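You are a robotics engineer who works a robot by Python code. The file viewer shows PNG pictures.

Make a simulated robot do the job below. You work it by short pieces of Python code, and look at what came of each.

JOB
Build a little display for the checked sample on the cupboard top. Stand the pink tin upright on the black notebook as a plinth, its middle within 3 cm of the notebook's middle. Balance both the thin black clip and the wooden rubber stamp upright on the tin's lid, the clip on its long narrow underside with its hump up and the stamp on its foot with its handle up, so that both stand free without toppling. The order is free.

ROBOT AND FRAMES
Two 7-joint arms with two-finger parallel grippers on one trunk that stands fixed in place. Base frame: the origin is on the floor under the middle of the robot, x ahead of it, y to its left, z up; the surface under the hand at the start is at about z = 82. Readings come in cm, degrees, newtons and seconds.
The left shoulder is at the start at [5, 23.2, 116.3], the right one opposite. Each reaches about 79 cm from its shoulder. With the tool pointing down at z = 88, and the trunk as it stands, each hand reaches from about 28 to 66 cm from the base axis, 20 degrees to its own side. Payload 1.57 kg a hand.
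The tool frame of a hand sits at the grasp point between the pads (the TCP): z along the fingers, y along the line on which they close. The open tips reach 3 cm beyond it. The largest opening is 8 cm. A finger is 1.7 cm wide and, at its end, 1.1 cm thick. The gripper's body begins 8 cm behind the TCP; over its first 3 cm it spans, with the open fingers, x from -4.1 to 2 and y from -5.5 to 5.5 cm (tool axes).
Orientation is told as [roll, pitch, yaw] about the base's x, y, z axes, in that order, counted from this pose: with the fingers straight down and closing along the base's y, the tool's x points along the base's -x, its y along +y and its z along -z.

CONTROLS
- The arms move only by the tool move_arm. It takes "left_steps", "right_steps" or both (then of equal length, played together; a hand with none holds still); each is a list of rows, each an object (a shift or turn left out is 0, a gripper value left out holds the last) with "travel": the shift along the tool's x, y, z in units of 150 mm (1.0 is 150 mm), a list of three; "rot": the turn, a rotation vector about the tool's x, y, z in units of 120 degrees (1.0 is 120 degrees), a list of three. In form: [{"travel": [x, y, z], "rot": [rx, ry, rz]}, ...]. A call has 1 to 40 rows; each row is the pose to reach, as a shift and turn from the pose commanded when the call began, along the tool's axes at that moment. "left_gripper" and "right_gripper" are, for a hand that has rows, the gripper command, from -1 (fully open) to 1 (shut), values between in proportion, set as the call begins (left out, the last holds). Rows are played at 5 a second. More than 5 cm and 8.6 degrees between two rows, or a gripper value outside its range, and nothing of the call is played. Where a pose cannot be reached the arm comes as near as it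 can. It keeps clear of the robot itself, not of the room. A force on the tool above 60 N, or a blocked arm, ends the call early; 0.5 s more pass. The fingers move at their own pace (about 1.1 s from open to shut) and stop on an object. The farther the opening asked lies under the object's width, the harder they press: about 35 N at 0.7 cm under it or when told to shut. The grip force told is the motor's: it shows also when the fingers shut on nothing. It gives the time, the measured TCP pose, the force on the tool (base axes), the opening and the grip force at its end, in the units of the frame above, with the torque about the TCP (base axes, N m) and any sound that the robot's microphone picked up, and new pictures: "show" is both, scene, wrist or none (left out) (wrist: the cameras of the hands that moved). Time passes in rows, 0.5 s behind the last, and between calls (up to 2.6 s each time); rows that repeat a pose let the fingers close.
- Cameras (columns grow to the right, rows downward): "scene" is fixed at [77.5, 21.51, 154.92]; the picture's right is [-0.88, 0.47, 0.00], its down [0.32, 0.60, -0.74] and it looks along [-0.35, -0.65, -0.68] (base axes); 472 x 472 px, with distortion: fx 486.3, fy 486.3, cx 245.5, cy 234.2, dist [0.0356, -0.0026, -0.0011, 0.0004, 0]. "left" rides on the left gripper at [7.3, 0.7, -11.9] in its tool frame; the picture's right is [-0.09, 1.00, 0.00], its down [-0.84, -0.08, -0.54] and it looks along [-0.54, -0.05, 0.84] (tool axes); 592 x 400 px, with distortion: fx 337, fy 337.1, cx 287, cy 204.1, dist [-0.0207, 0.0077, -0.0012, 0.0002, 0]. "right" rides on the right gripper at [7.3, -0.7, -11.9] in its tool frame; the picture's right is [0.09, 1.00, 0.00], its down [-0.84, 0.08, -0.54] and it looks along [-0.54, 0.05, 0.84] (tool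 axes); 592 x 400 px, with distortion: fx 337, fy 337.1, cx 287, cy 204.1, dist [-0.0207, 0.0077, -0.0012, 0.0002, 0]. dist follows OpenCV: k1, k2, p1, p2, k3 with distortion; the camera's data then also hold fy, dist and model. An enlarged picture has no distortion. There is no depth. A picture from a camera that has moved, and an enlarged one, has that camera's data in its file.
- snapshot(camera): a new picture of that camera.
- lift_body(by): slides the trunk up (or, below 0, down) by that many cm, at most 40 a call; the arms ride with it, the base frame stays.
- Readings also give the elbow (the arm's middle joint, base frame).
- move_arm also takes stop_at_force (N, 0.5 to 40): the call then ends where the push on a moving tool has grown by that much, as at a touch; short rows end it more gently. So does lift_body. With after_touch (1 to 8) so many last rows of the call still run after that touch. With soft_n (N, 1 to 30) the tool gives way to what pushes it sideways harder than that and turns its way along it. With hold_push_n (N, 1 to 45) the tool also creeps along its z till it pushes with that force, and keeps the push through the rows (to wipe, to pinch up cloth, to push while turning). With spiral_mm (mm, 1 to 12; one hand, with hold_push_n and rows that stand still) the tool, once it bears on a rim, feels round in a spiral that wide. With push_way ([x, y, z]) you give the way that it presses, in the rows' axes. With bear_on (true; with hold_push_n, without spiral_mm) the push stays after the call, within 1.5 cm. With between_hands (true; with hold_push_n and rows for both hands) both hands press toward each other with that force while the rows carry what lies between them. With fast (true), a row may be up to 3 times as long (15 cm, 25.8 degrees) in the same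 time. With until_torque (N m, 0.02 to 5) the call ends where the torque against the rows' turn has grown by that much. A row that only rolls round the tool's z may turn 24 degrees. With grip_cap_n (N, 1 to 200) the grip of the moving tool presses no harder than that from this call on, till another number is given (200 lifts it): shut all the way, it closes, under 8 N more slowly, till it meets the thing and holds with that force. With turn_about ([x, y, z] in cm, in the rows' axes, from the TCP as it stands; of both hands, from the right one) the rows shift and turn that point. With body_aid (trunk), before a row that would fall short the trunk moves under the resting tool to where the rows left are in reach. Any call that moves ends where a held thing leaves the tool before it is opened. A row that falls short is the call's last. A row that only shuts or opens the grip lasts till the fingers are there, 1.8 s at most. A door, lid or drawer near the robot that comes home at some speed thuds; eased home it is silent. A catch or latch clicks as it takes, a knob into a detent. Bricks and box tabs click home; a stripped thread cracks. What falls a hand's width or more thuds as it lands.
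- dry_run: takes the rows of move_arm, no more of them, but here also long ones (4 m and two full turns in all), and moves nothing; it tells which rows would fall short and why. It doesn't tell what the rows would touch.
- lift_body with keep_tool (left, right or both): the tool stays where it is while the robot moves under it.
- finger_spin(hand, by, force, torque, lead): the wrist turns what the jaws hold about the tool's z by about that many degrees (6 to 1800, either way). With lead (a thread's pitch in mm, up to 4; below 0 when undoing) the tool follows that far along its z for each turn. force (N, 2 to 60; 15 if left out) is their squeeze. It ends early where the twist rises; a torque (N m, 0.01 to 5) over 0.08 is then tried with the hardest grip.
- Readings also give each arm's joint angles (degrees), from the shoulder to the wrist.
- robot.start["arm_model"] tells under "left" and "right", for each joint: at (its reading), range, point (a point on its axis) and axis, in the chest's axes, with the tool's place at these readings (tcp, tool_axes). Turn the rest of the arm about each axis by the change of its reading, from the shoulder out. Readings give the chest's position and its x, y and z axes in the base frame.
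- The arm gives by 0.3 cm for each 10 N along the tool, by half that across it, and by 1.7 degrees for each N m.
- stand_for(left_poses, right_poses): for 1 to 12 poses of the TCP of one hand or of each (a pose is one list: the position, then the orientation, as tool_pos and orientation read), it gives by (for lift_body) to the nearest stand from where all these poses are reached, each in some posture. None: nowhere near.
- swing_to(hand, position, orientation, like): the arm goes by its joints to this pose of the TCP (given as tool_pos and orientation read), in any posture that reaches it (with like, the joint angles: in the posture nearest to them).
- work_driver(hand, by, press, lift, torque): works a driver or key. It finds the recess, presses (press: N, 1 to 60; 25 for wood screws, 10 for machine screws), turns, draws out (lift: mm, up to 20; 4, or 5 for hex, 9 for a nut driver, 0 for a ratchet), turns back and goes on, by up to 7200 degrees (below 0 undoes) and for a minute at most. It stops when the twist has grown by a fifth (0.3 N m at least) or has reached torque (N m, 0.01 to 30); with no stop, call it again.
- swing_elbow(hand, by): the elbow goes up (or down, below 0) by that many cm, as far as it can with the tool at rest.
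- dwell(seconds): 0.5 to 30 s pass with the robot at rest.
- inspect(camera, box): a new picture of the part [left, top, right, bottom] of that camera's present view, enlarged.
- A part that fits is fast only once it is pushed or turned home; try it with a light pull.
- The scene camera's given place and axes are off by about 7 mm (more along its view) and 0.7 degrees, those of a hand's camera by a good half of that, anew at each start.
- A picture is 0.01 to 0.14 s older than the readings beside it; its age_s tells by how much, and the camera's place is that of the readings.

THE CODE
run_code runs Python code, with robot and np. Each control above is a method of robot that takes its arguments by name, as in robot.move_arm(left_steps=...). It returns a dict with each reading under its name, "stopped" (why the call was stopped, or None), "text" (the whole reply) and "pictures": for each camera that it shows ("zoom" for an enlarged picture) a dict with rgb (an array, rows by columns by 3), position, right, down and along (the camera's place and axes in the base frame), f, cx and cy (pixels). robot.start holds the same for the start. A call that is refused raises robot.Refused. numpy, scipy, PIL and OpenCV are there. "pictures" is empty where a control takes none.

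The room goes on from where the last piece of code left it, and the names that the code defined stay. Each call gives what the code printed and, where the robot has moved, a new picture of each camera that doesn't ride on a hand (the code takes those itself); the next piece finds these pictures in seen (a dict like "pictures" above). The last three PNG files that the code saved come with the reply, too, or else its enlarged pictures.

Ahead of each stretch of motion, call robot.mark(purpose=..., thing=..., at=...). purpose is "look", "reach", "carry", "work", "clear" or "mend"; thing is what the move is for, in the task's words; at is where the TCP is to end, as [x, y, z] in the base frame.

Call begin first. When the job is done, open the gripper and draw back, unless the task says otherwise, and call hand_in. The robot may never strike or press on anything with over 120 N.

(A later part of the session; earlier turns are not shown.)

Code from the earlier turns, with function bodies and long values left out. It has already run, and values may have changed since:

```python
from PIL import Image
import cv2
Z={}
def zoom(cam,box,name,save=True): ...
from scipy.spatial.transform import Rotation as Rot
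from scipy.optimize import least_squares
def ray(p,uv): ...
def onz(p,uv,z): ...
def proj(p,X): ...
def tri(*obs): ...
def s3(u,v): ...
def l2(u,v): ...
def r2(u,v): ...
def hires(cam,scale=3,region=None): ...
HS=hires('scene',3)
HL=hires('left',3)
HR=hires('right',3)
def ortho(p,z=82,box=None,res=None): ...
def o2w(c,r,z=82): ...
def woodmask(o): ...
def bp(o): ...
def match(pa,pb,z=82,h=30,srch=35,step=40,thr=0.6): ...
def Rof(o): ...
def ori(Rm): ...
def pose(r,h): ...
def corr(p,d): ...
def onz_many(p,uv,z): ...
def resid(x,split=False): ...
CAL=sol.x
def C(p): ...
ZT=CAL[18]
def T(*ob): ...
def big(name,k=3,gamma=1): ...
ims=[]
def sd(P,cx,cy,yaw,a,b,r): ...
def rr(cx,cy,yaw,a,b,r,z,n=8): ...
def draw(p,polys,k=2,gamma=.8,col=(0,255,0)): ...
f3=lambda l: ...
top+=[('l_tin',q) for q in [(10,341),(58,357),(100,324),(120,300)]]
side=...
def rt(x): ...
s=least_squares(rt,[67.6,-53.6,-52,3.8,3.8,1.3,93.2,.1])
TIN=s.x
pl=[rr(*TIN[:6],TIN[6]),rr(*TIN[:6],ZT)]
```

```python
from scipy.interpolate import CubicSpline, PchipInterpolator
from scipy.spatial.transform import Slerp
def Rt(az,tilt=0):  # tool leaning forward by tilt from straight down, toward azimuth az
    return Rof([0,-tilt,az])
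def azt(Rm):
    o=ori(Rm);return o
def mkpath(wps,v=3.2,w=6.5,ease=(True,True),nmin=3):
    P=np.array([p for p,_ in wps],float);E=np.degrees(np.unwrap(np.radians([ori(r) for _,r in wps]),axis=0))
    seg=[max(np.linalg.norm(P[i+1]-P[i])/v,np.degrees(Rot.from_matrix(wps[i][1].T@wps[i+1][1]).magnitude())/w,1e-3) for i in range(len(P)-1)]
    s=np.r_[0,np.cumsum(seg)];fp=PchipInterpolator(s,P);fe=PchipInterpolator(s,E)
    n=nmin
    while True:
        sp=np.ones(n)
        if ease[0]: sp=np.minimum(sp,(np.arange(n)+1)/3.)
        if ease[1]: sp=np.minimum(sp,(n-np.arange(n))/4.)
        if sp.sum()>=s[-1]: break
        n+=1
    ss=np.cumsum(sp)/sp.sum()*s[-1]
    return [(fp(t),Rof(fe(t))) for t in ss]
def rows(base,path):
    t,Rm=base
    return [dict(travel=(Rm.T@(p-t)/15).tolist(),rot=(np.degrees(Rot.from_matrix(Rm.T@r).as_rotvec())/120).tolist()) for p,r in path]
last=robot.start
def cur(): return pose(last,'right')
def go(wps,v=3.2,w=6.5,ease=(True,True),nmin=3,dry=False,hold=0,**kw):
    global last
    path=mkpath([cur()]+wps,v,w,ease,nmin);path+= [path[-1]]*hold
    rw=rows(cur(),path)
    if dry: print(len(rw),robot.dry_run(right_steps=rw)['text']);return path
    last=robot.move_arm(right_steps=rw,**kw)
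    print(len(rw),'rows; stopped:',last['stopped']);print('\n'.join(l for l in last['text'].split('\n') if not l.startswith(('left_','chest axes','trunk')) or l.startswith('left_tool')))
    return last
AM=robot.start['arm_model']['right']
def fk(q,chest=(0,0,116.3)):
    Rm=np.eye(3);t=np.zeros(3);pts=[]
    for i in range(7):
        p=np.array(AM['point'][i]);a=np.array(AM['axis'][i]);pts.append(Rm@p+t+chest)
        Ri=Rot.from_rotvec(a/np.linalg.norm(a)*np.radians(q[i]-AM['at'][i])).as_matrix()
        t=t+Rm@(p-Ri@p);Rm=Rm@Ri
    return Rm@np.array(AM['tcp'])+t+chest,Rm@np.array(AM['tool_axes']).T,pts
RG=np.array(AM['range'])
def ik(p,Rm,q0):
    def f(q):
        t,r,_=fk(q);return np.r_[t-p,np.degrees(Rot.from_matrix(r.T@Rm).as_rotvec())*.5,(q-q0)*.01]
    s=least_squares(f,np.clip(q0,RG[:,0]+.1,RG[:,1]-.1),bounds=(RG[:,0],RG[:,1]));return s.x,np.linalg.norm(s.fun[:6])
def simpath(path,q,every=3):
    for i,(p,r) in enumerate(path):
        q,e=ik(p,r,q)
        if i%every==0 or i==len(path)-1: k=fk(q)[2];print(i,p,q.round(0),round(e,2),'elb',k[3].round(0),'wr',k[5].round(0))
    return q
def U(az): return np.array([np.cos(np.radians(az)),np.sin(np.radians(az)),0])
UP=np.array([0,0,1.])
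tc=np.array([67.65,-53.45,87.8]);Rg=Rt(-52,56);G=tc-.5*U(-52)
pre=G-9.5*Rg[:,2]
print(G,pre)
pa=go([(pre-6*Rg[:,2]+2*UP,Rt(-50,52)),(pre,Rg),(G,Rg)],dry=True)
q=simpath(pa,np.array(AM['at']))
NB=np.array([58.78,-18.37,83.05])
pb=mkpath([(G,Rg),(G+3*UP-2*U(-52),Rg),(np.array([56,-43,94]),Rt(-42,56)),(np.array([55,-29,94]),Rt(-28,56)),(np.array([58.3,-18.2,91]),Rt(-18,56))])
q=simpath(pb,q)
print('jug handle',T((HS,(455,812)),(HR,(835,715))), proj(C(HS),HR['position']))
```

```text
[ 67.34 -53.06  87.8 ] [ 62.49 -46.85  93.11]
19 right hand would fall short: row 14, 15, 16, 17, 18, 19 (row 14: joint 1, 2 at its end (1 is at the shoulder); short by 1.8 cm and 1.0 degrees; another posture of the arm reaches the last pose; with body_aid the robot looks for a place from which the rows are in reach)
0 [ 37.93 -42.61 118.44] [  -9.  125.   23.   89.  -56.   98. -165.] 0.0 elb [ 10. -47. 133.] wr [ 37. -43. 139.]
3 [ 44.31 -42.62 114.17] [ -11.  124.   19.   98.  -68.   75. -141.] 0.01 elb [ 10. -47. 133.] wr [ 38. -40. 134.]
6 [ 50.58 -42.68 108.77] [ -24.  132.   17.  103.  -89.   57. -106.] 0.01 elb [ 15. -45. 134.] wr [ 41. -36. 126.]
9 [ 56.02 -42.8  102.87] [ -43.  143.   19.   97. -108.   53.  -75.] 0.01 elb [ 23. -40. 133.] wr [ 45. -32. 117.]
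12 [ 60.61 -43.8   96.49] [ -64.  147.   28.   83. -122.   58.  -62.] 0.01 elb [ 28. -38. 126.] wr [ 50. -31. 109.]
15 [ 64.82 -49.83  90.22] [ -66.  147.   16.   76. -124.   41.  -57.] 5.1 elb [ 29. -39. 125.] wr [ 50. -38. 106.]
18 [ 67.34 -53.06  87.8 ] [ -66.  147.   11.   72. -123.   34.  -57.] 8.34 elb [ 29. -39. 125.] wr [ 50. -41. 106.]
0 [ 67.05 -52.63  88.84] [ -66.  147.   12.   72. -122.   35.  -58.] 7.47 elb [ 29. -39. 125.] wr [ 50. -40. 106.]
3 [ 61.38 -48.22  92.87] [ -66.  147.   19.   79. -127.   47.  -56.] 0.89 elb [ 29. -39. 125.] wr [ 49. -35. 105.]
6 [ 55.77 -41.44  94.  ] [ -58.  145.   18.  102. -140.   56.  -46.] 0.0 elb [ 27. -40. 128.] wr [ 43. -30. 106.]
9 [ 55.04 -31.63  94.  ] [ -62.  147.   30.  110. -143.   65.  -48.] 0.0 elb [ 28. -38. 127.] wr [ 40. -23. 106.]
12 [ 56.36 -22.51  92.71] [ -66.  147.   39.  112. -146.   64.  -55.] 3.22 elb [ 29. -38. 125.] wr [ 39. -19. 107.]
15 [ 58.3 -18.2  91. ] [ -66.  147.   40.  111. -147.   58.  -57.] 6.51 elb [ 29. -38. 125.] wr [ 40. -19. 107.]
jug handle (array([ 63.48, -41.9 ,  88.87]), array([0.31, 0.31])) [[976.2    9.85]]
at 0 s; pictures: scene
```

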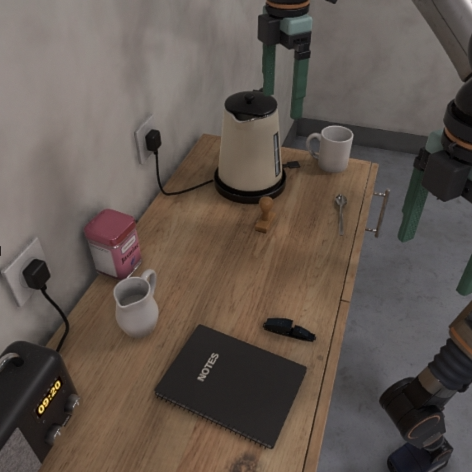

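```python
q0=np.array(AM['at'])
rng=np.random.default_rng(0);sols=[]
pre1=G-12*Rg[:,2]
for i in range(120):
    q,e=ik(pre1,Rg,rng.uniform(RG[:,0],RG[:,1]))
    if e<.1: sols.append(q)
sols.sort(key=lambda q:np.linalg.norm(q-q0))
for q in sols[:30]:
    tr=np.array([fk(q0+(q-q0)*s)[0] for s in np.linspace(0,1,21)]);d=(pre1-tr[0]);d/=np.linalg.norm(d)
    dev=np.linalg.norm(np.cross(tr-tr[0],d),axis=1).max()
    print(q.round(0),'elb',fk(q)[2][3].round(0),'dev',dev.round(1),'wall',((127-(tr[:,0]-tr[:,1]).max())/1.414).round(1),'minz',tr[:,2].min().round(1))
print(robot.stand_for(right_poses=[list(G)+list(ori(Rg))])['text'])
```

```text
[  63.   47.  -66.   79. -164.   82.  -95.] elb [ 25. -43. 107.] dev 24.5 wall 14.3 minz 89.6
[  63.   47.  -67.   79. -164.   82.  -95.] elb [ 25. -43. 107.] dev 24.5 wall 14.3 minz 89.6
[  63.   47.  -67.   79. -164.   82.  -95.] elb [ 25. -43. 107.] dev 24.5 wall 14.3 minz 89.6
[  63.   47.  -67.   79. -164.   82.  -95.] elb [ 25. -43. 107.] dev 24.5 wall 14.3 minz 89.6
[  79.   49.  -93.   79. -152.   77.  -84.] elb [ 26. -44. 112.] dev 24.7 wall 14.6 minz 87.9
[  86.   48. -104.   79. -147.   75.  -80.] elb [ 26. -44. 114.] dev 24.6 wall 14.5 minz 86.9
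[  88.   48. -107.   79. -146.   74.  -79.] elb [ 26. -44. 115.] dev 24.5 wall 14.5 minz 86.6
[  47.  -14.   36.   79.  125.   57. -159.] elb [ 27. -17.  98.] dev 27.9 wall 12.2 minz 94.5
[  39.    4.   11.   79.  142.   72. -144.] elb [ 25. -26.  95.] dev 25.0 wall 11.6 minz 94.5
[  39.    4.   11.   79.  142.   72. -144.] elb [ 25. -26.  95.] dev 25.0 wall 11.6 minz 94.5
[  54.  -21.   50.   79.  117.   49. -166.] elb [ 28. -14. 101.] dev 30.2 wall 12.4 minz 94.5
[  57.  -23.   57.   79.  114.   45. -168.] elb [ 29. -13. 102.] dev 31.6 wall 12.3 minz 94.5
[ 101.   43. -128.   79. -137.   68.  -70.] elb [ 27. -42. 119.] dev 24.1 wall 14.6 minz 84.1
[  57.  -23.   57.   79.  114.   45. -168.] elb [ 29. -13. 102.] dev 31.5 wall 12.4 minz 94.5
[  38.   12.    1.   79.  151.   77. -137.] elb [ 24. -30.  95.] dev 24.3 wall 11.2 minz 94.5
[ 102.  -20.  131.   79.    8.    4. -117.] elb [ 33. -15. 121.] dev 45.9 wall 12.9 minz 91.5
[ 103.  -20.  132.   79.   -8.    4. -102.] elb [ 33. -15. 121.] dev 45.5 wall 12.7 minz 92.1
[  40.   25.  -16.   79.  164.   82. -125.] elb [ 24. -35.  97.] dev 23.8 wall 10.4 minz 94.5
[  40.   25.  -16.   79.  164.   82. -124.] elb [ 24. -35.  97.] dev 23.8 wall 10.4 minz 94.5
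[ 108.   38. -143.   79. -130.   62.  -64.] elb [ 28. -40. 122.] dev 23.8 wall 14.6 minz 81.7
[ 109.   36. -146.   79. -128.   60.  -62.] elb [ 29. -40. 123.] dev 23.8 wall 14.5 minz 81.1
[ 110.   35. -147.   79. -128.   60.  -62.] elb [ 29. -39. 123.] dev 23.8 wall 14.5 minz 80.9
[ 110.   35. -147.   79. -127.   60.  -62.] elb [ 29. -39. 123.] dev 23.8 wall 14.5 minz 80.9
[ 110.   35. -147.   79. -127.   60.  -62.] elb [ 29. -39. 123.] dev 23.8 wall 14.5 minz 80.9
[ 110.   35. -147.   79. -127.   60.  -62.] elb [ 29. -39. 123.] dev 23.8 wall 14.5 minz 80.9
[ 110.   35. -147.   79. -127.   60.  -62.] elb [ 29. -39. 123.] dev 23.8 wall 14.5 minz 80.9
[108. -14. 144.  79. -75.  10. -45.] elb [ 33. -17. 124.] dev 46.7 wall 11.6 minz 92.7
[109. -13. 145.  79. -77.  10. -44.] elb [ 33. -18. 124.] dev 46.9 wall 11.6 minz 92.6
[110. -12. 147.  79. -79.  12. -44.] elb [ 33. -18. 125.] dev 47.4 wall 11.8 minz 92.2
[ 57. -23.  57.  79. -66. -45.  12.] elb [ 29. -13. 102.] dev 29.9 wall 5.4 minz 94.5
by: -10.0
at 0 s; pictures: scene
```

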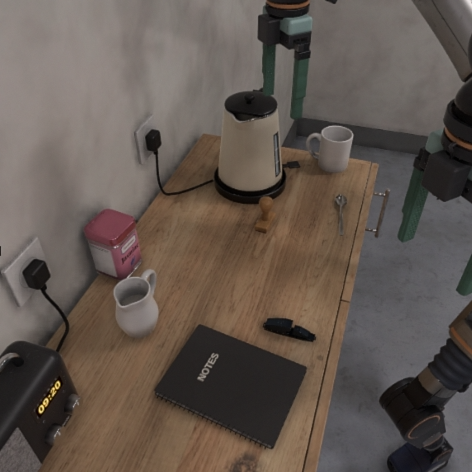

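```python
print('kettle knob',[onz(C(HS),(747,292),z) for z in (105,106,107)],'base',onz(C(HS),(750,535),ZT+2))
KET=np.array([31.5,-67.5])
q1,_=ik(pre1,Rg,np.array([84,48,-101,79,-148,75,-81.]))
def trace(qs,n=15):
    out=[]
    for a,b in zip(qs[:-1],qs[1:]):
        for s in np.linspace(0,1,n): out.append(fk(a+(b-a)*s))
    return out
p0=fk(q0)[0];dl=(pre1-p0)/np.linalg.norm(pre1-p0)
def cost(qm):
    tr=trace([q0,qm,q1]);P=np.array([t[0] for t in tr])
    st=np.diff(P,axis=0)
    ang=np.array([Rot.from_matrix(a[1].T@b[1]).magnitude() for a,b in zip(tr[:-1],tr[1:])])
    return np.r_[np.cross(P-p0,dl).ravel()*.3,st.ravel(),ang*15,(qm-(q0+q1)/2)*.03]
qm=least_squares(cost,(q0+q1)/2,bounds=(RG[:,0]+5,RG[:,1]-5)).x;print(qm,q1)
for t,r,k in trace([q0,qm,q1],7): print(t.round(1),ori(r).round(0),'z',r[:,2],'elb',k[3].round(0),'wr',k[5].round(0),'cam',(t+r@[7.3,-.7,-11.9]).round(0))
G=tc-.8*U(-52)
q=simpath(mkpath([(pre1,Rg),(G,Rg)]),q1,2)
pb=mkpath([(G,Rg),(G+3*UP-2*U(-52),Rg),(np.array([56,-43,94]),Rt(-42,56)),(np.array([55,-29,94]),Rt(-28,56)),(np.array([58.,-18.1,89]),Rt(-18,56))])
q=simpath(pb,q)
print('clip');q=simpath(mkpath([pb[-1],(np.array([50,-15.5,96]),Rt(-18,50)),(np.array([45.3,-22.7,93]),Rt(-45,0)),(np.array([45.3,-22.7,85.5]),Rt(-45,0))]),q)
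print('place');q=simpath(mkpath([(np.array([45.3,-22.7,85.5]),Rt(-45,0)),(np.array([47,-22,100]),Rt(-40,0)),(np.array([59.3,-16.7,98]),Rt(-18,0))]),q)
print('stamp');q=simpath(mkpath([(np.array([59.3,-16.7,104]),Rt(-18,0)),(np.array([34.4,-51,98]),Rt(-48,0)),(np.array([34.4,-51,89]),Rt(-48,0))]),q)
```

```text
kettle knob [array([ 30.27, -67.18, 105.  ]), array([ 31.21, -65.4 , 106.  ]), array([ 32.15, -63.62, 107.  ])] base [ 30.41 -66.01  83.9 ]
[  37.5    85.67   -2.05  117.19  -97.41   88.9  -131.73] [  84.57   48.3  -101.06   78.8  -148.8    75.65  -80.75]
[ 37.1 -42.6 118.9] [ 0. -0.  0.] z [ 0.  0. -1.] elb [ 10. -47. 133.] wr [ 37. -43. 140.] cam [ 30. -43. 131.]
[ 36.3 -45.2 117.8] [-1. -5. -6.] z [ 0.09 -0.02 -1.  ] elb [  7. -49. 131.] wr [ 34. -45. 139.] cam [ 28. -45. 129.]
[ 36.2 -46.6 116.4] [ -0. -11. -12.] z [ 0.19 -0.04 -0.98] elb [  6. -50. 128.] wr [ 32. -46. 137.] cam [ 27. -45. 127.]
[ 36.9 -47.  115.2] [  2. -17. -16.] z [ 0.29 -0.05 -0.96] elb [  5. -51. 125.] wr [ 31. -46. 135.] cam [ 27. -45. 124.]
[ 38.3 -46.4 114.4] [  5. -23. -20.] z [ 0.4  -0.06 -0.92] elb [  5. -52. 121.] wr [ 30. -45. 134.] cam [ 27. -44. 122.]
[ 40.2 -44.6 114.4] [  9. -30. -23.] z [ 0.52 -0.05 -0.85] elb [  6. -53. 118.] wr [ 29. -44. 132.] cam [ 28. -42. 121.]
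[ 42.3 -41.9 115.5] [ 15. -37. -27.] z [ 0.64 -0.03 -0.77] elb [  8. -53. 116.] wr [ 29. -41. 132.] cam [ 29. -40. 120.]
[ 42.3 -41.9 115.5] [ 15. -37. -27.] z [ 0.64 -0.03 -0.77] elb [  8. -53. 116.] wr [ 29. -41. 132.] cam [ 29. -40. 120.]
[ 46.2 -43.5 109.9] [ 19. -31. -39.] z [ 0.59 -0.06 -0.81] elb [ 11. -52. 113.] wr [ 34. -42. 127.] cam [ 34. -40. 116.]
[ 49.7 -43.9 104.2] [ 18. -28. -47.] z [ 0.53 -0.11 -0.84] elb [ 14. -51. 112.] wr [ 39. -41. 122.] cam [ 39. -38. 111.]
[ 52.7 -43.6  99. ] [ 14. -28. -52.] z [ 0.47 -0.21 -0.86] elb [ 17. -50. 111.] wr [ 43. -39. 117.] cam [ 43. -36. 106.]
[ 55.5 -43.4  95.3] [  9. -33. -55.] z [ 0.44 -0.35 -0.83] elb [ 20. -48. 111.] wr [ 46. -36. 113.] cam [ 46. -35. 101.]
[ 58.2 -43.9  93.5] [  5. -43. -55.] z [ 0.46 -0.51 -0.73] elb [ 23. -46. 112.] wr [ 49. -33. 109.] cam [ 49. -34.  97.]
[ 61.2 -45.2  94.5] [ -0. -56. -52.] z [ 0.51 -0.65 -0.56] elb [ 26. -44. 114.] wr [ 51. -32. 106.] cam [ 52. -35.  95.]
0 [ 61.66 -45.78  94.01] [  84.   48. -101.   77. -149.   74.  -81.] 0.0 elb [ 26. -44. 114.] wr [ 51. -32. 106.]
2 [ 63.86 -48.6   91.53] [  81.   44. -101.   64. -149.   65.  -83.] 0.01 elb [ 27. -42. 112.] wr [ 53. -35. 103.]
4 [ 66.17 -51.55  88.92] [  77.   38. -101.   47. -147.   55.  -88.] 0.01 elb [ 29. -40. 111.] wr [ 55. -38. 101.]
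6 [ 67.16 -52.82  87.8 ] [  75.   34. -100.   36. -145.   49.  -91.] 0.01 elb [ 30. -38. 109.] wr [ 56. -39. 100.]
0 [ 66.88 -52.42  88.78] [  77.   36. -100.   41. -145.   52.  -90.] 0.01 elb [ 29. -39. 110.] wr [ 56. -39. 101.]
3 [ 61.73 -48.35  92.74] [  82.   51. -101.   75. -150.   67.  -83.] 0.01 elb [ 25. -45. 113.] wr [ 50. -35. 104.]
6 [ 55.87 -42.19  94.  ] [  84.   60. -102.  101. -155.   76.  -79.] 0.0 elb [ 21. -48. 114.] wr [ 43. -31. 106.]
9 [ 55.09 -33.12  94.  ] [  84.   54. -103.  109. -157.   81.  -78.] 0.0 elb [ 24. -46. 114.] wr [ 40. -24. 106.]
12 [ 55.58 -24.52  92.96] [  82.   43. -103.  109. -159.   83.  -76.] 0.0 elb [ 27. -42. 113.] wr [ 40. -18. 105.]
15 [ 57.71 -18.72  89.44] [  78.   33. -104.  100. -161.   78.  -76.] 0.0 elb [ 30. -38. 111.] wr [ 41. -13. 101.]
16 [ 58.  -18.1  89. ] [  78.   32. -104.   98. -162.   78.  -76.] 0.0 elb [ 30. -37. 110.] wr [ 41. -13. 101.]
clip
0 [ 57.05 -17.7   89.92] [  79.   33. -104.  101. -161.   80.  -76.] 0.0 elb [ 30. -37. 111.] wr [ 41. -12. 102.]
3 [ 50.53 -15.56  95.82] [  84.   35.  -99.  118. -149.   94.  -76.] 0.0 elb [ 30. -38. 113.] wr [ 35. -11. 109.]
6 [ 47.79 -17.01  95.76] [  85.   38.  -92.  117. -131.   96.  -78.] 0.0 elb [ 29. -40. 114.] wr [ 36. -12. 113.]
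9 [ 46.   -20.56  94.83] [  83.   44.  -83.  107. -107.   96.  -81.] 0.0 elb [ 27. -42. 114.] wr [ 42. -18. 115.]
12 [ 45.3  -22.69  93.11] [ 79.  48. -80. 100. -97.  93. -84.] 0.0 elb [ 26. -44. 113.] wr [ 45. -23. 114.]
15 [ 45.3  -22.7   86.48] [  73.   47.  -83.   97. -103.   86.  -85.] 0.0 elb [ 26. -43. 110.] wr [ 45. -23. 107.]
16 [ 45.3 -22.7  85.5] [  72.   47.  -84.   97. -103.   85.  -85.] 0.0 elb [ 26. -43. 110.] wr [ 45. -23. 107.]
place
0 [ 45.31 -22.7   87.05] [  73.   47.  -83.   98. -102.   86.  -85.] 0.0 elb [ 26. -43. 110.] wr [ 45. -23. 108.]
3 [ 45.98 -22.42  97.23] [ 84.  46. -78.  98. -93.  98. -86.] 0.0 elb [ 27. -43. 114.] wr [ 46. -22. 118.]
6 [ 48.36 -21.42  99.97] [ 87.  41. -77.  90. -92. 101. -94.] 0.0 elb [ 28. -41. 116.] wr [ 48. -21. 121.]
9 [ 56.48 -17.92  98.83] [  89.   24.  -80.   61.  -96.   98. -120.] 0.01 elb [ 33. -33. 116.] wr [ 56. -18. 120.]
11 [ 59.3 -16.7  98. ] [  89.   16.  -81.   47.  -97.   96. -131.] 0.01 elb [ 34. -29. 116.] wr [ 59. -17. 119.]
stamp
0 [ 58.2  -18.22 104.  ] [  95.   19.  -79.   50.  -95.  103. -129.] 0.0 elb [ 33. -31. 119.] wr [ 58. -18. 125.]
3 [ 50.13 -29.34 103.73] [  92.   47.  -76.   82.  -91.  105. -116.] 0.01 elb [ 26. -43. 117.] wr [ 50. -29. 125.]
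6 [ 42.8  -39.42 102.9 ] [  90.   69.  -75.   96.  -89.  105. -115.] 0.0 elb [ 17. -50. 117.] wr [ 43. -39. 124.]
9 [ 37.61 -46.58 101.47] [  88.   84.  -76.   99.  -88.  102. -120.] 0.0 elb [ 10. -52. 117.] wr [ 38. -47. 122.]
12 [ 34.81 -50.43  99.41] [  85.   91.  -78.   99.  -89.   98. -124.] 0.0 elb [  7. -53. 117.] wr [ 35. -50. 120.]
15 [ 34.4 -51.   94.7] [  81.   92.  -82.  100.  -90.   89. -125.] 0.0 elb [  6. -53. 116.] wr [ 34. -51. 116.]
18 [ 34.4 -51.   89. ] [  76.   91.  -88.   98.  -92.   78. -124.] 0.0 elb [  7. -53. 116.] wr [ 34. -51. 110.]
at 0 s; pictures: none, as the robot has not moved
```

```python
def cost2(qm):
    t,r,_=fk(qm)
    return np.r_[cost(qm),(qm[1]-78)*1.0,ori(r)[0]*.25]
qm=least_squares(cost2,qm,bounds=(RG[:,0]+5,RG[:,1]-5)).x;print(qm)
tr=trace([q0,qm,q1],7)
for t,r,k in tr: print(t.round(1),ori(r).round(0),'elb',k[3].round(0),'wr',k[5].round(0))
ok=all(t[1]>-50 and t[2]>110 for t,_,_ in tr[:7]);print(ok)
if ok:
    t,r,_=fk(qm)
    robot.mark(purpose='reach',thing='pink tin',at=G.tolist())
    last=robot.swing_to(hand='right',position=t.tolist(),orientation=ori(r).tolist(),like=qm.tolist())
    print(last['text'])
    pa=go([(pre1-5*Rg[:,2]+2*UP,Rt(-50,54)),(pre1,Rg),(G,Rg)],dry=True)
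```

```text
[  30.86   78.37    8.27  116.82 -104.07   95.08 -148.47]
[ 37.1 -42.6 118.9] [ 0. -0.  0.] elb [ 10. -47. 133.] wr [ 37. -43. 140.]
[ 36.3 -45.3 117.5] [-1. -5. -3.] elb [  7. -49. 130.] wr [ 35. -45. 138.]
[ 36.3 -46.8 116. ] [ -2. -10.  -5.] elb [  6. -51. 127.] wr [ 33. -46. 137.]
[ 37.  -47.4 114.6] [ -1. -17.  -7.] elb [  6. -52. 123.] wr [ 31. -46. 135.]
[ 38.5 -46.9 113.8] [ -1. -24.  -8.] elb [  6. -53. 119.] wr [ 30. -46. 133.]
[ 40.4 -45.5 113.9] [  1. -32.  -8.] elb [  7. -53. 116.] wr [ 29. -44. 132.]
[ 42.6 -43.3 115. ] [  3. -41.  -9.] elb [ 10. -52. 112.] wr [ 29. -42. 131.]
[ 42.6 -43.3 115. ] [  3. -41.  -9.] elb [ 10. -52. 112.] wr [ 29. -42. 131.]
[ 46.6 -43.7 109.5] [ 11. -35. -25.] elb [ 12. -51. 111.] wr [ 34. -42. 126.]
[ 50.2 -43.2 103.9] [ 12. -31. -36.] elb [ 15. -50. 110.] wr [ 39. -41. 122.]
[ 53.3 -42.4  99. ] [ 10. -30. -43.] elb [ 18. -49. 110.] wr [ 43. -38. 117.]
[ 56.  -42.2  95.3] [  6. -34. -48.] elb [ 21. -47. 110.] wr [ 47. -35. 113.]
[ 58.5 -43.   93.6] [  2. -43. -51.] elb [ 24. -46. 112.] wr [ 49. -32. 109.]
[ 61.2 -45.2  94.5] [ -0. -56. -52.] elb [ 26. -44. 114.] wr [ 51. -32. 106.]
True
time_s: 2.0
left_tool_pos: [40.96, -2.88, 119.05]
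left_orientation: [0.0, 0.0, 0.2]
left_force: [-0.6, 0.5, 0.2]
left_ft_torque: [0.05, -0.02, 0.01]
left_width: 8.02
left_grasp_force: 0.0
left_joint angles: [118.9, 1.6, -82.9, 67.5, -65.3, 107.2, -108.4]
left_elbow: [30.54, 22.0, 130.64]
right_tool_pos: [42.6, -43.31, 115.02]
right_orientation: [2.8, -40.9, -9.8]
right_force: [0.3, 0.5, -0.1]
right_ft_torque: [-0.01, 0.0, -0.02]
right_width: 7.99
right_grasp_force: 0.0
right_joint angles: [24.7, 83.3, 11.0, 117.1, -101.3, 89.9, -147.0]
right_elbow: [8.04, -52.37, 114.48]
trunk travel left (down, up): [-33.2, 11.1]
chest position: [-0.04, -0.11, 116.32]
chest axes: [[1.0, 0.0, 0.0002], [0.0, 1.0, 0.0], [-0.0002, 0.0, 1.0]]
16 every row is in reach
at 2 s; pictures: scene
```

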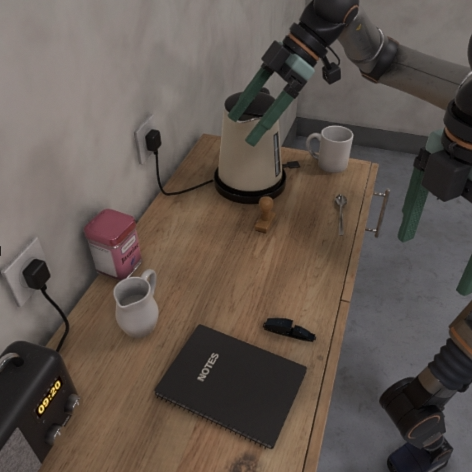

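```python
def zoom(cam,box,name,k=2,gamma=.8,save=True):
    p=robot.inspect(camera=cam,box=[int(b) for b in box])['pictures']['zoom'];p['cam']=cam;Z[name]=p
    if save: Image.fromarray(big(name,k,gamma)).save(name+'.png')
    return p
HR1=hires('right',3);P1=cur()
Image.fromarray(HR1['rgb']).save('hr.png')
zoom('scene',[225,0,375,150],'s_hand',k=3)
def box3(P,x,y,z):
    t,Rm=P;c=lambda i,j,k:t+Rm@np.array([x[i],y[j],z[k]])
    return [np.array([c(0,0,k),c(1,0,k),c(1,1,k),c(0,1,k)]) for k in (0,1)]+[np.array([c(0,j,0),c(1,j,0),c(1,j,1),c(0,j,1)]) for j in (0,1)]
Image.fromarray(draw(Z['s_hand'],box3(P1,(-4.1,2),(-5.5,5.5),(-11,-8))+box3(P1,(6,9.5),(-2.2,.8),(-14.5,-11)),3)).save('s_hand.png')
zoom('scene',[95,255,185,345],'s_jug')
```

```text
at 2 s; pictures: hr.png, s_hand.png, s_jug.png
```

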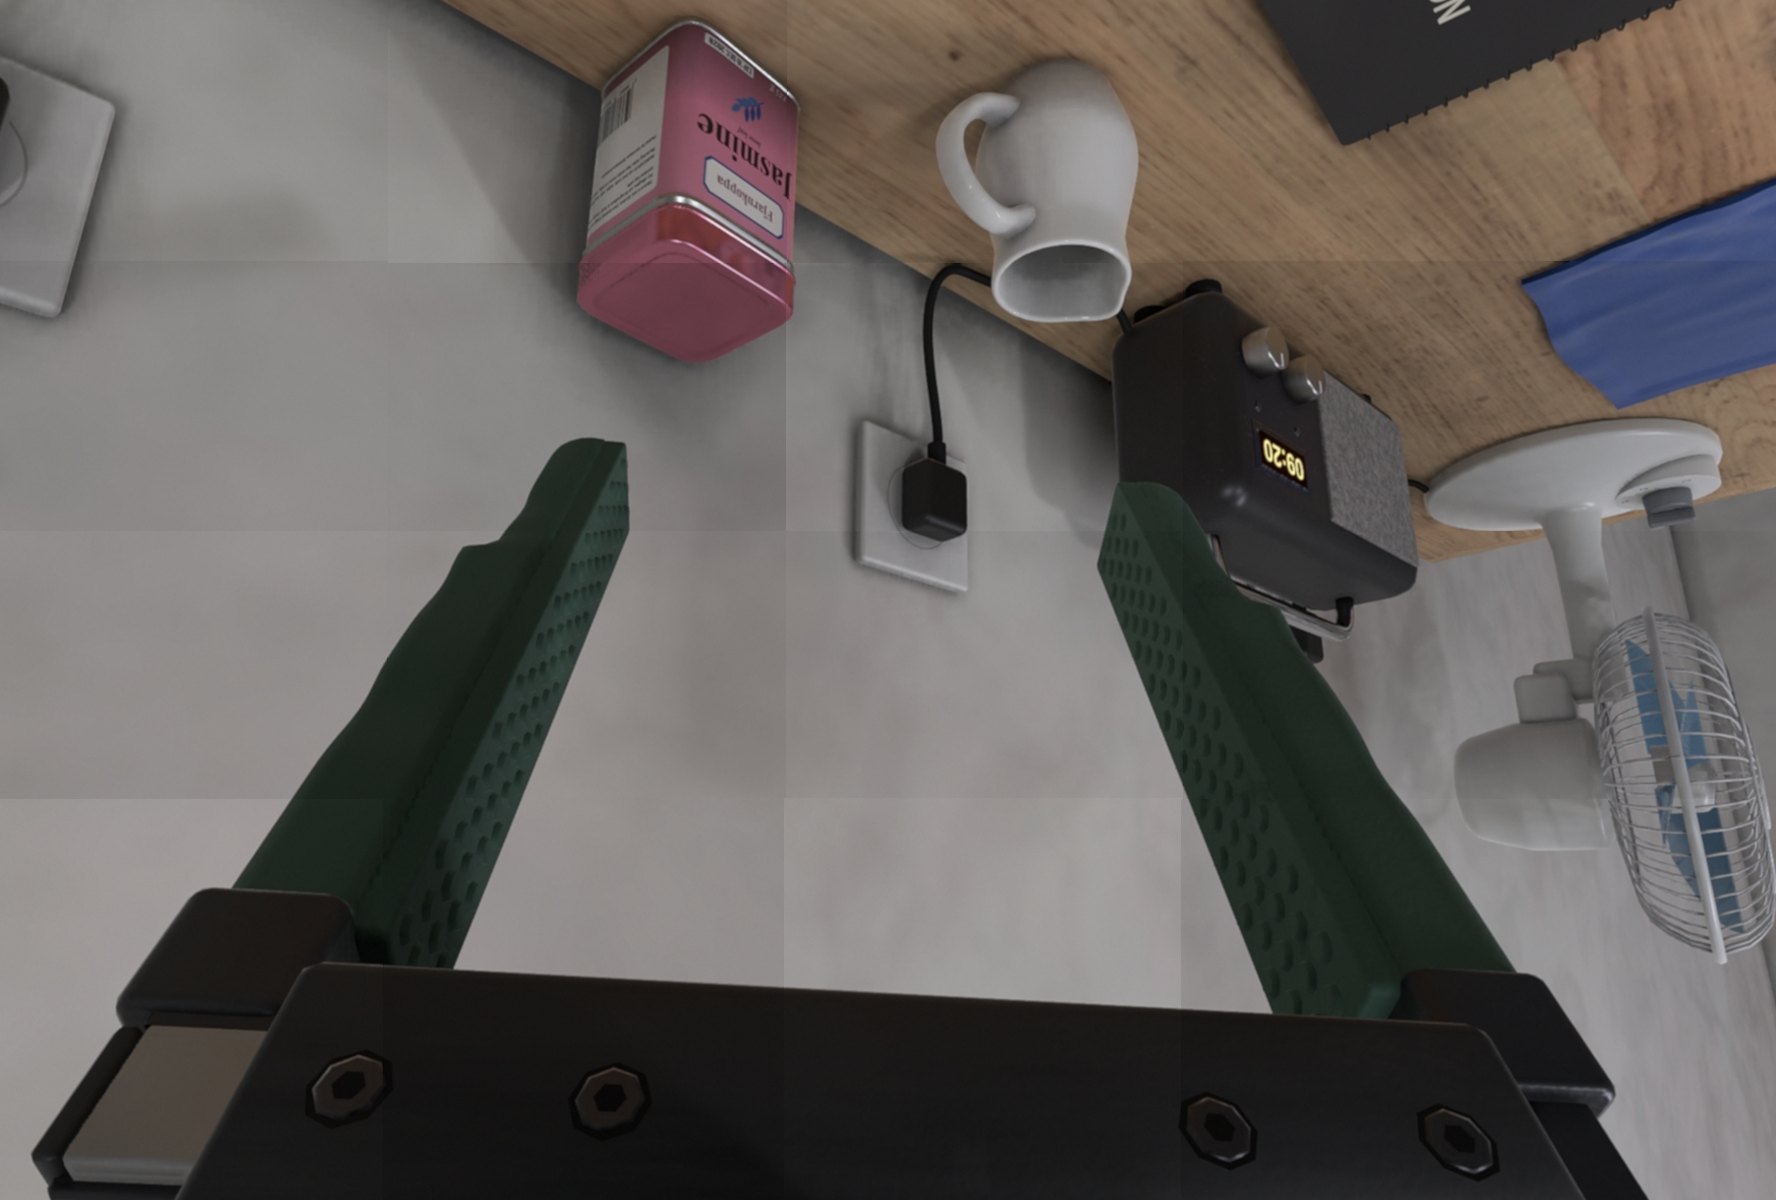

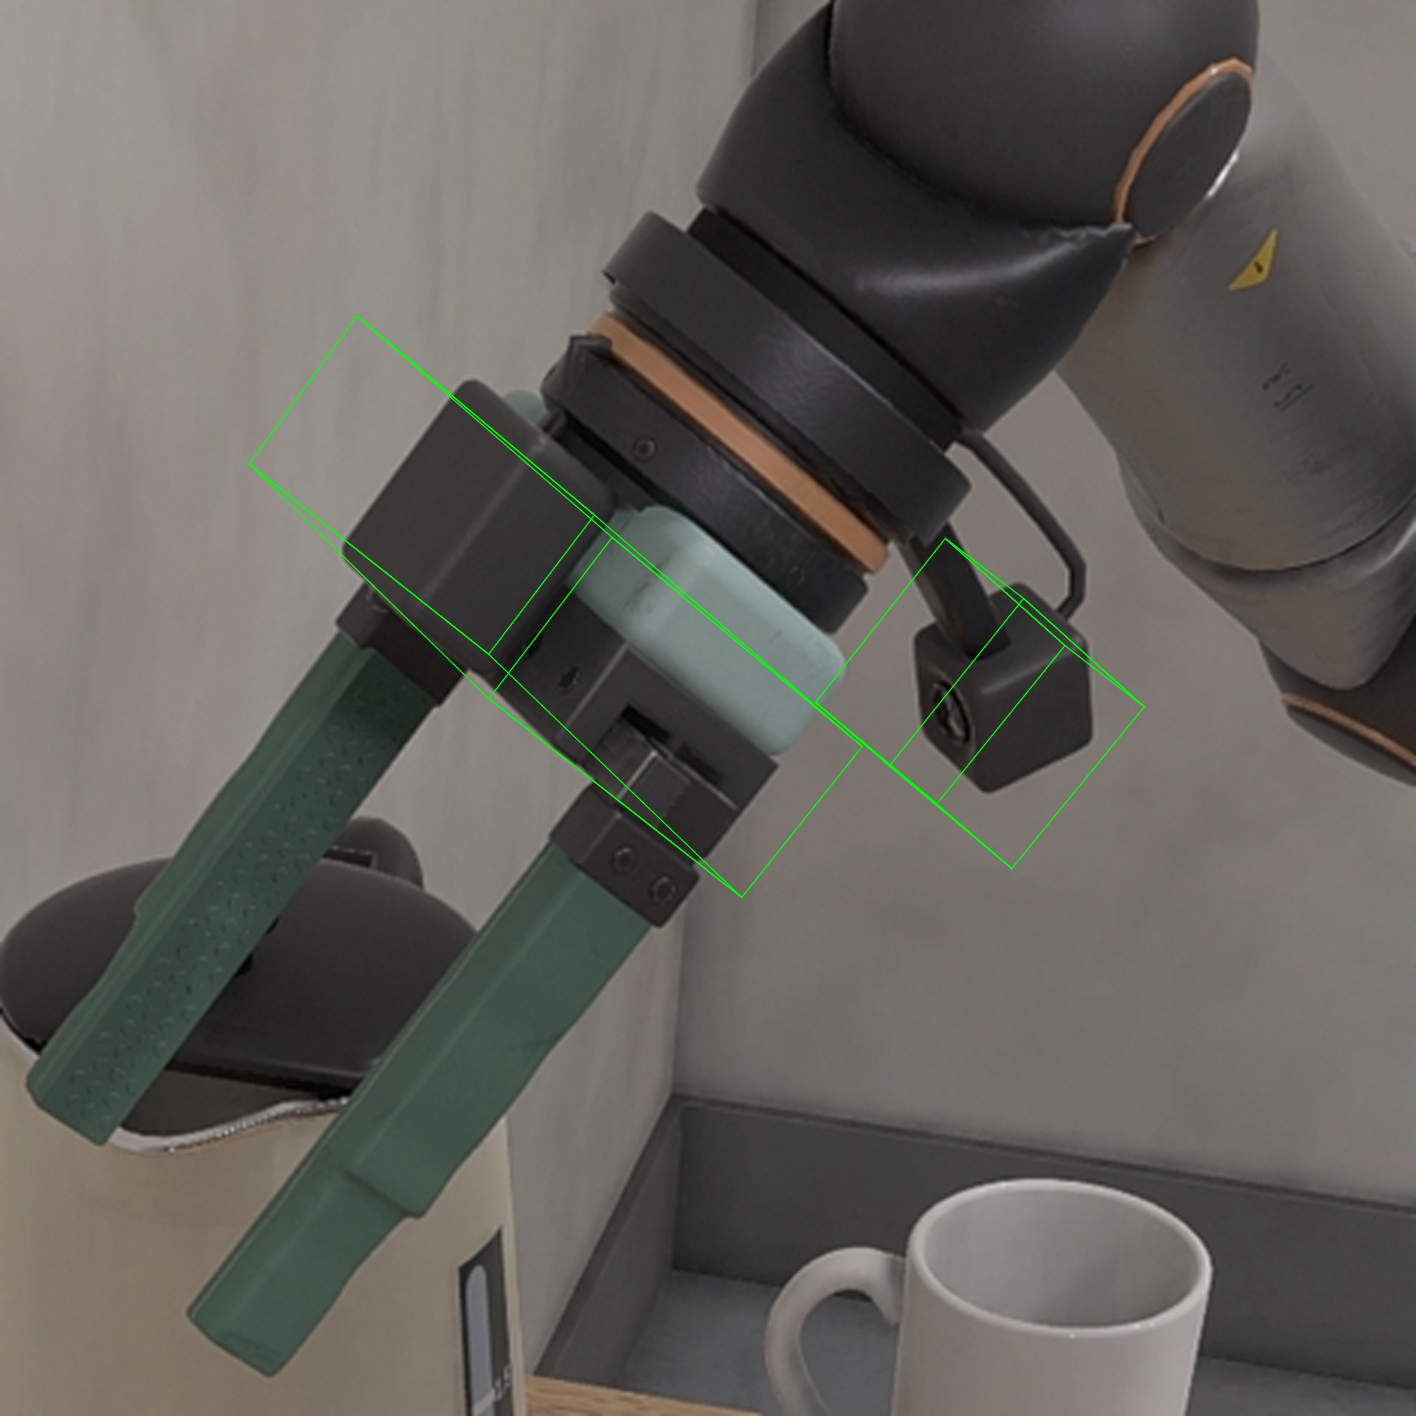

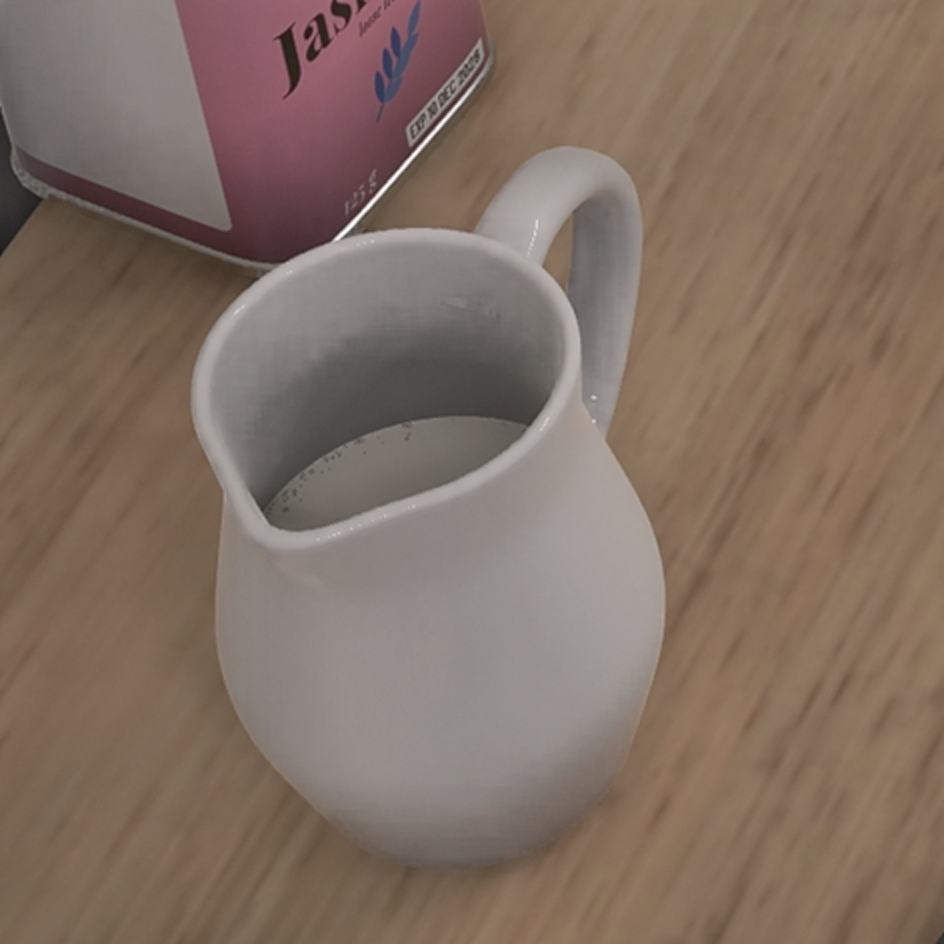

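```python
tc=np.array([67.65,-53.45,88.3]);Rg=Rt(-52,50);G=tc-.8*U(-52)
pre=G-7*U(-52)+3*UP
via=G-14.5*U(-52)+11*UP-1.5*U(38)
wp=[(via,Rt(-47,49)),(pre,Rg)]
path=mkpath([cur()]+wp+[(G,Rg),(G+3*UP-2*U(-52),Rg),(np.array([56,-43,96]),Rt(-42,50)),(np.array([55,-29,95]),Rt(-28,50)),(np.array([58.,-18.1,89]),Rt(-18,50))])
d=robot.dry_run(right_steps=rows(cur(),path));print(d['text'])
if 'every row' in d['text']:
    go(wp)
    print(pre)
    HR2=hires('right',2);P2=cur()
    pl=[rr(67.65,-53.45,-52,3.8,3.8,1.3,93.3),rr(67.65,-53.45,-52,3.7,3.7,1.3,ZT)]
    Image.fromarray(draw(HR2,pl,1)).save('hr.png')
    zoom('scene',[60,160,240,340],'s_a')
```

```text
every row is in reach
13 rows; stopped: None
time_s: 5.1
left_tool_pos: [40.98, -2.88, 119.07]
right_tool_pos: [62.64, -47.14, 91.04]
right_orientation: [-0.6, -49.7, -51.1]
right_force: [0.0, 0.0, -0.2]
right_ft_torque: [0.05, 0.0, 0.02]
right_width: 7.99
right_grasp_force: 0.0
right_joint angles: [66.6, 44.9, -72.2, 67.3, -154.9, 73.0, -97.8]
right_elbow: [25.51, -42.64, 108.15]
right joints allow a turn about the tool's z of: [270.0, -80.0]
chest position: [-0.03, -0.06, 116.26]
[ 62.85 -47.3   91.3 ]
at 5 s; pictures: scene, hr.png, s_a.png
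```

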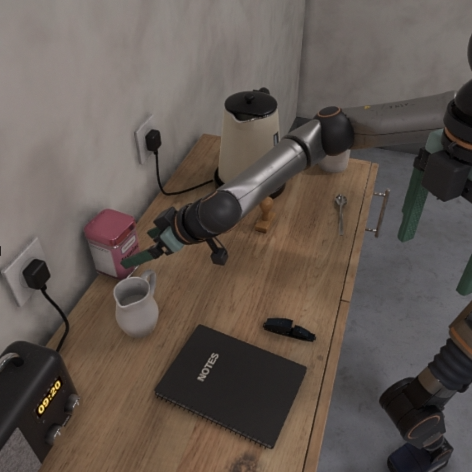

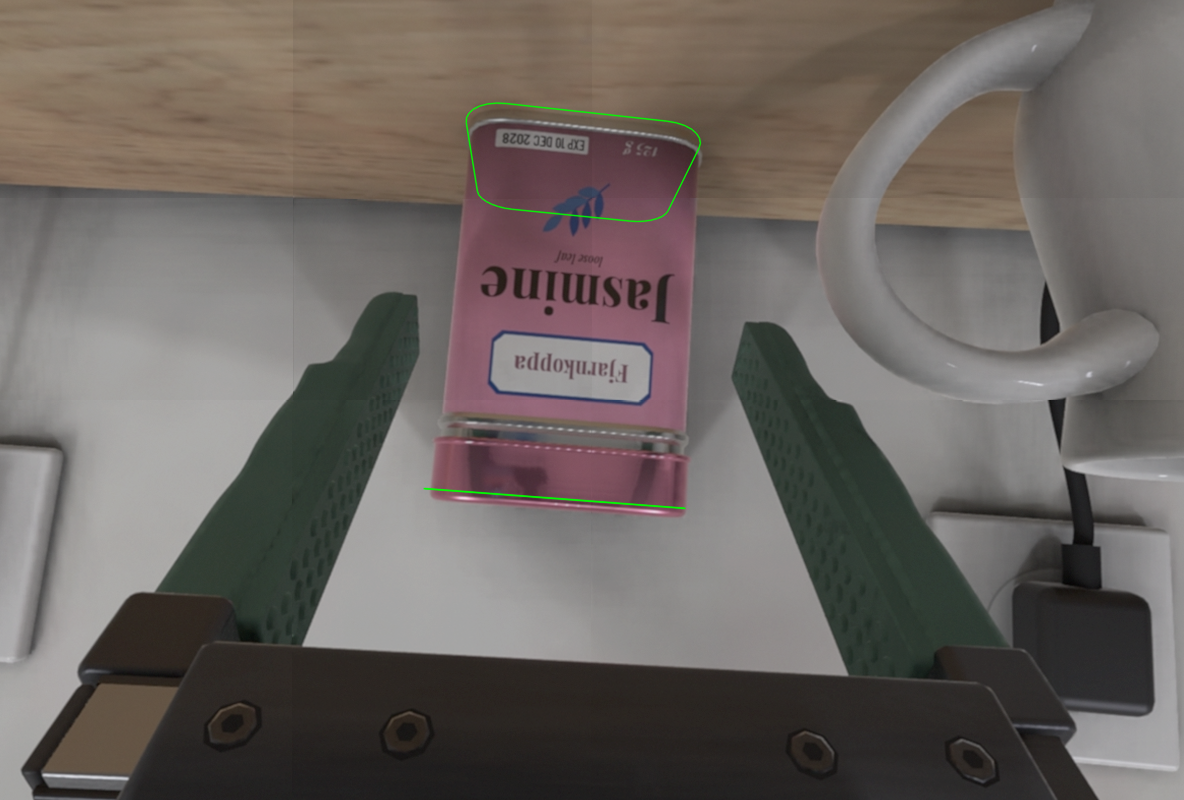

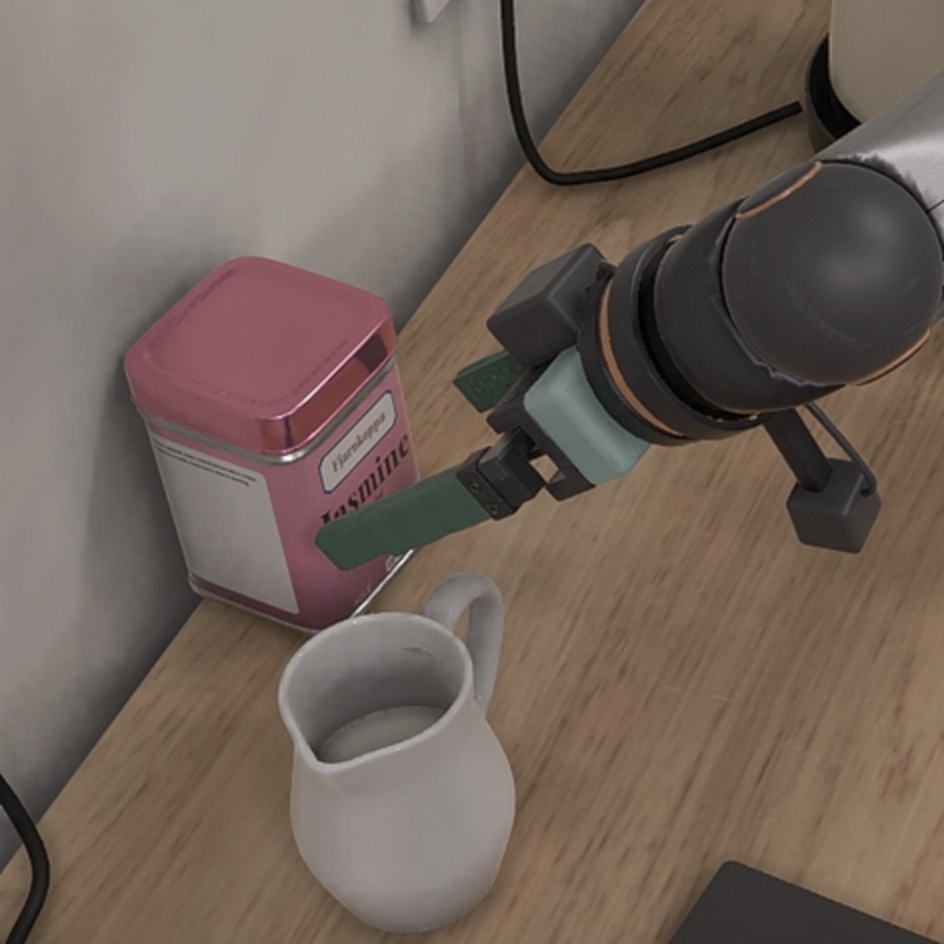

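```python
t,r,_=fk(qm)
rel=(P1[1].T@(pre-P1[0]),P1[1].T@Rg)
print('cmd swing',t,ori(r),'cmd now',t+r@rel[0],ori(r@rel[1]))
zoom('right',[180,40,400,270],'r_tin2',k=3)
def face_ortho(p,c=np.array([65.21,-50.56,87.]),res=50):
    a=(np.arange(8*res)/res-4);b=5.5-np.arange(11*res)/res
    A,B=np.meshgrid(a,b);P=c+A[...,None]*-U(38)+B[...,None]*UP
    uv=proj(C(p),P.reshape(-1,3)).reshape(*A.shape,2).astype(np.float32)
    return cv2.remap(p['rgb'],uv[...,0],uv[...,1],cv2.INTER_CUBIC),uv
views=[Z['r_tin2'],Z['s_tin'],Z['r_tin'],Z['l_tin'],HR1]
fo=[face_ortho(p) for p in views]
Image.fromarray(np.hstack([f[0] for f in fo])).save('t.png')
zoom('scene',[95,215,175,295],'s_b',k=3)
```

```text
cmd swing [ 42.57 -43.27 115.01] [  2.74 -40.64  -9.39] cmd now [ 62.74 -47.13  91.2 ] [ -0.32 -49.84 -51.39]
at 5 s; pictures: r_tin2.png, t.png, s_b.png
```

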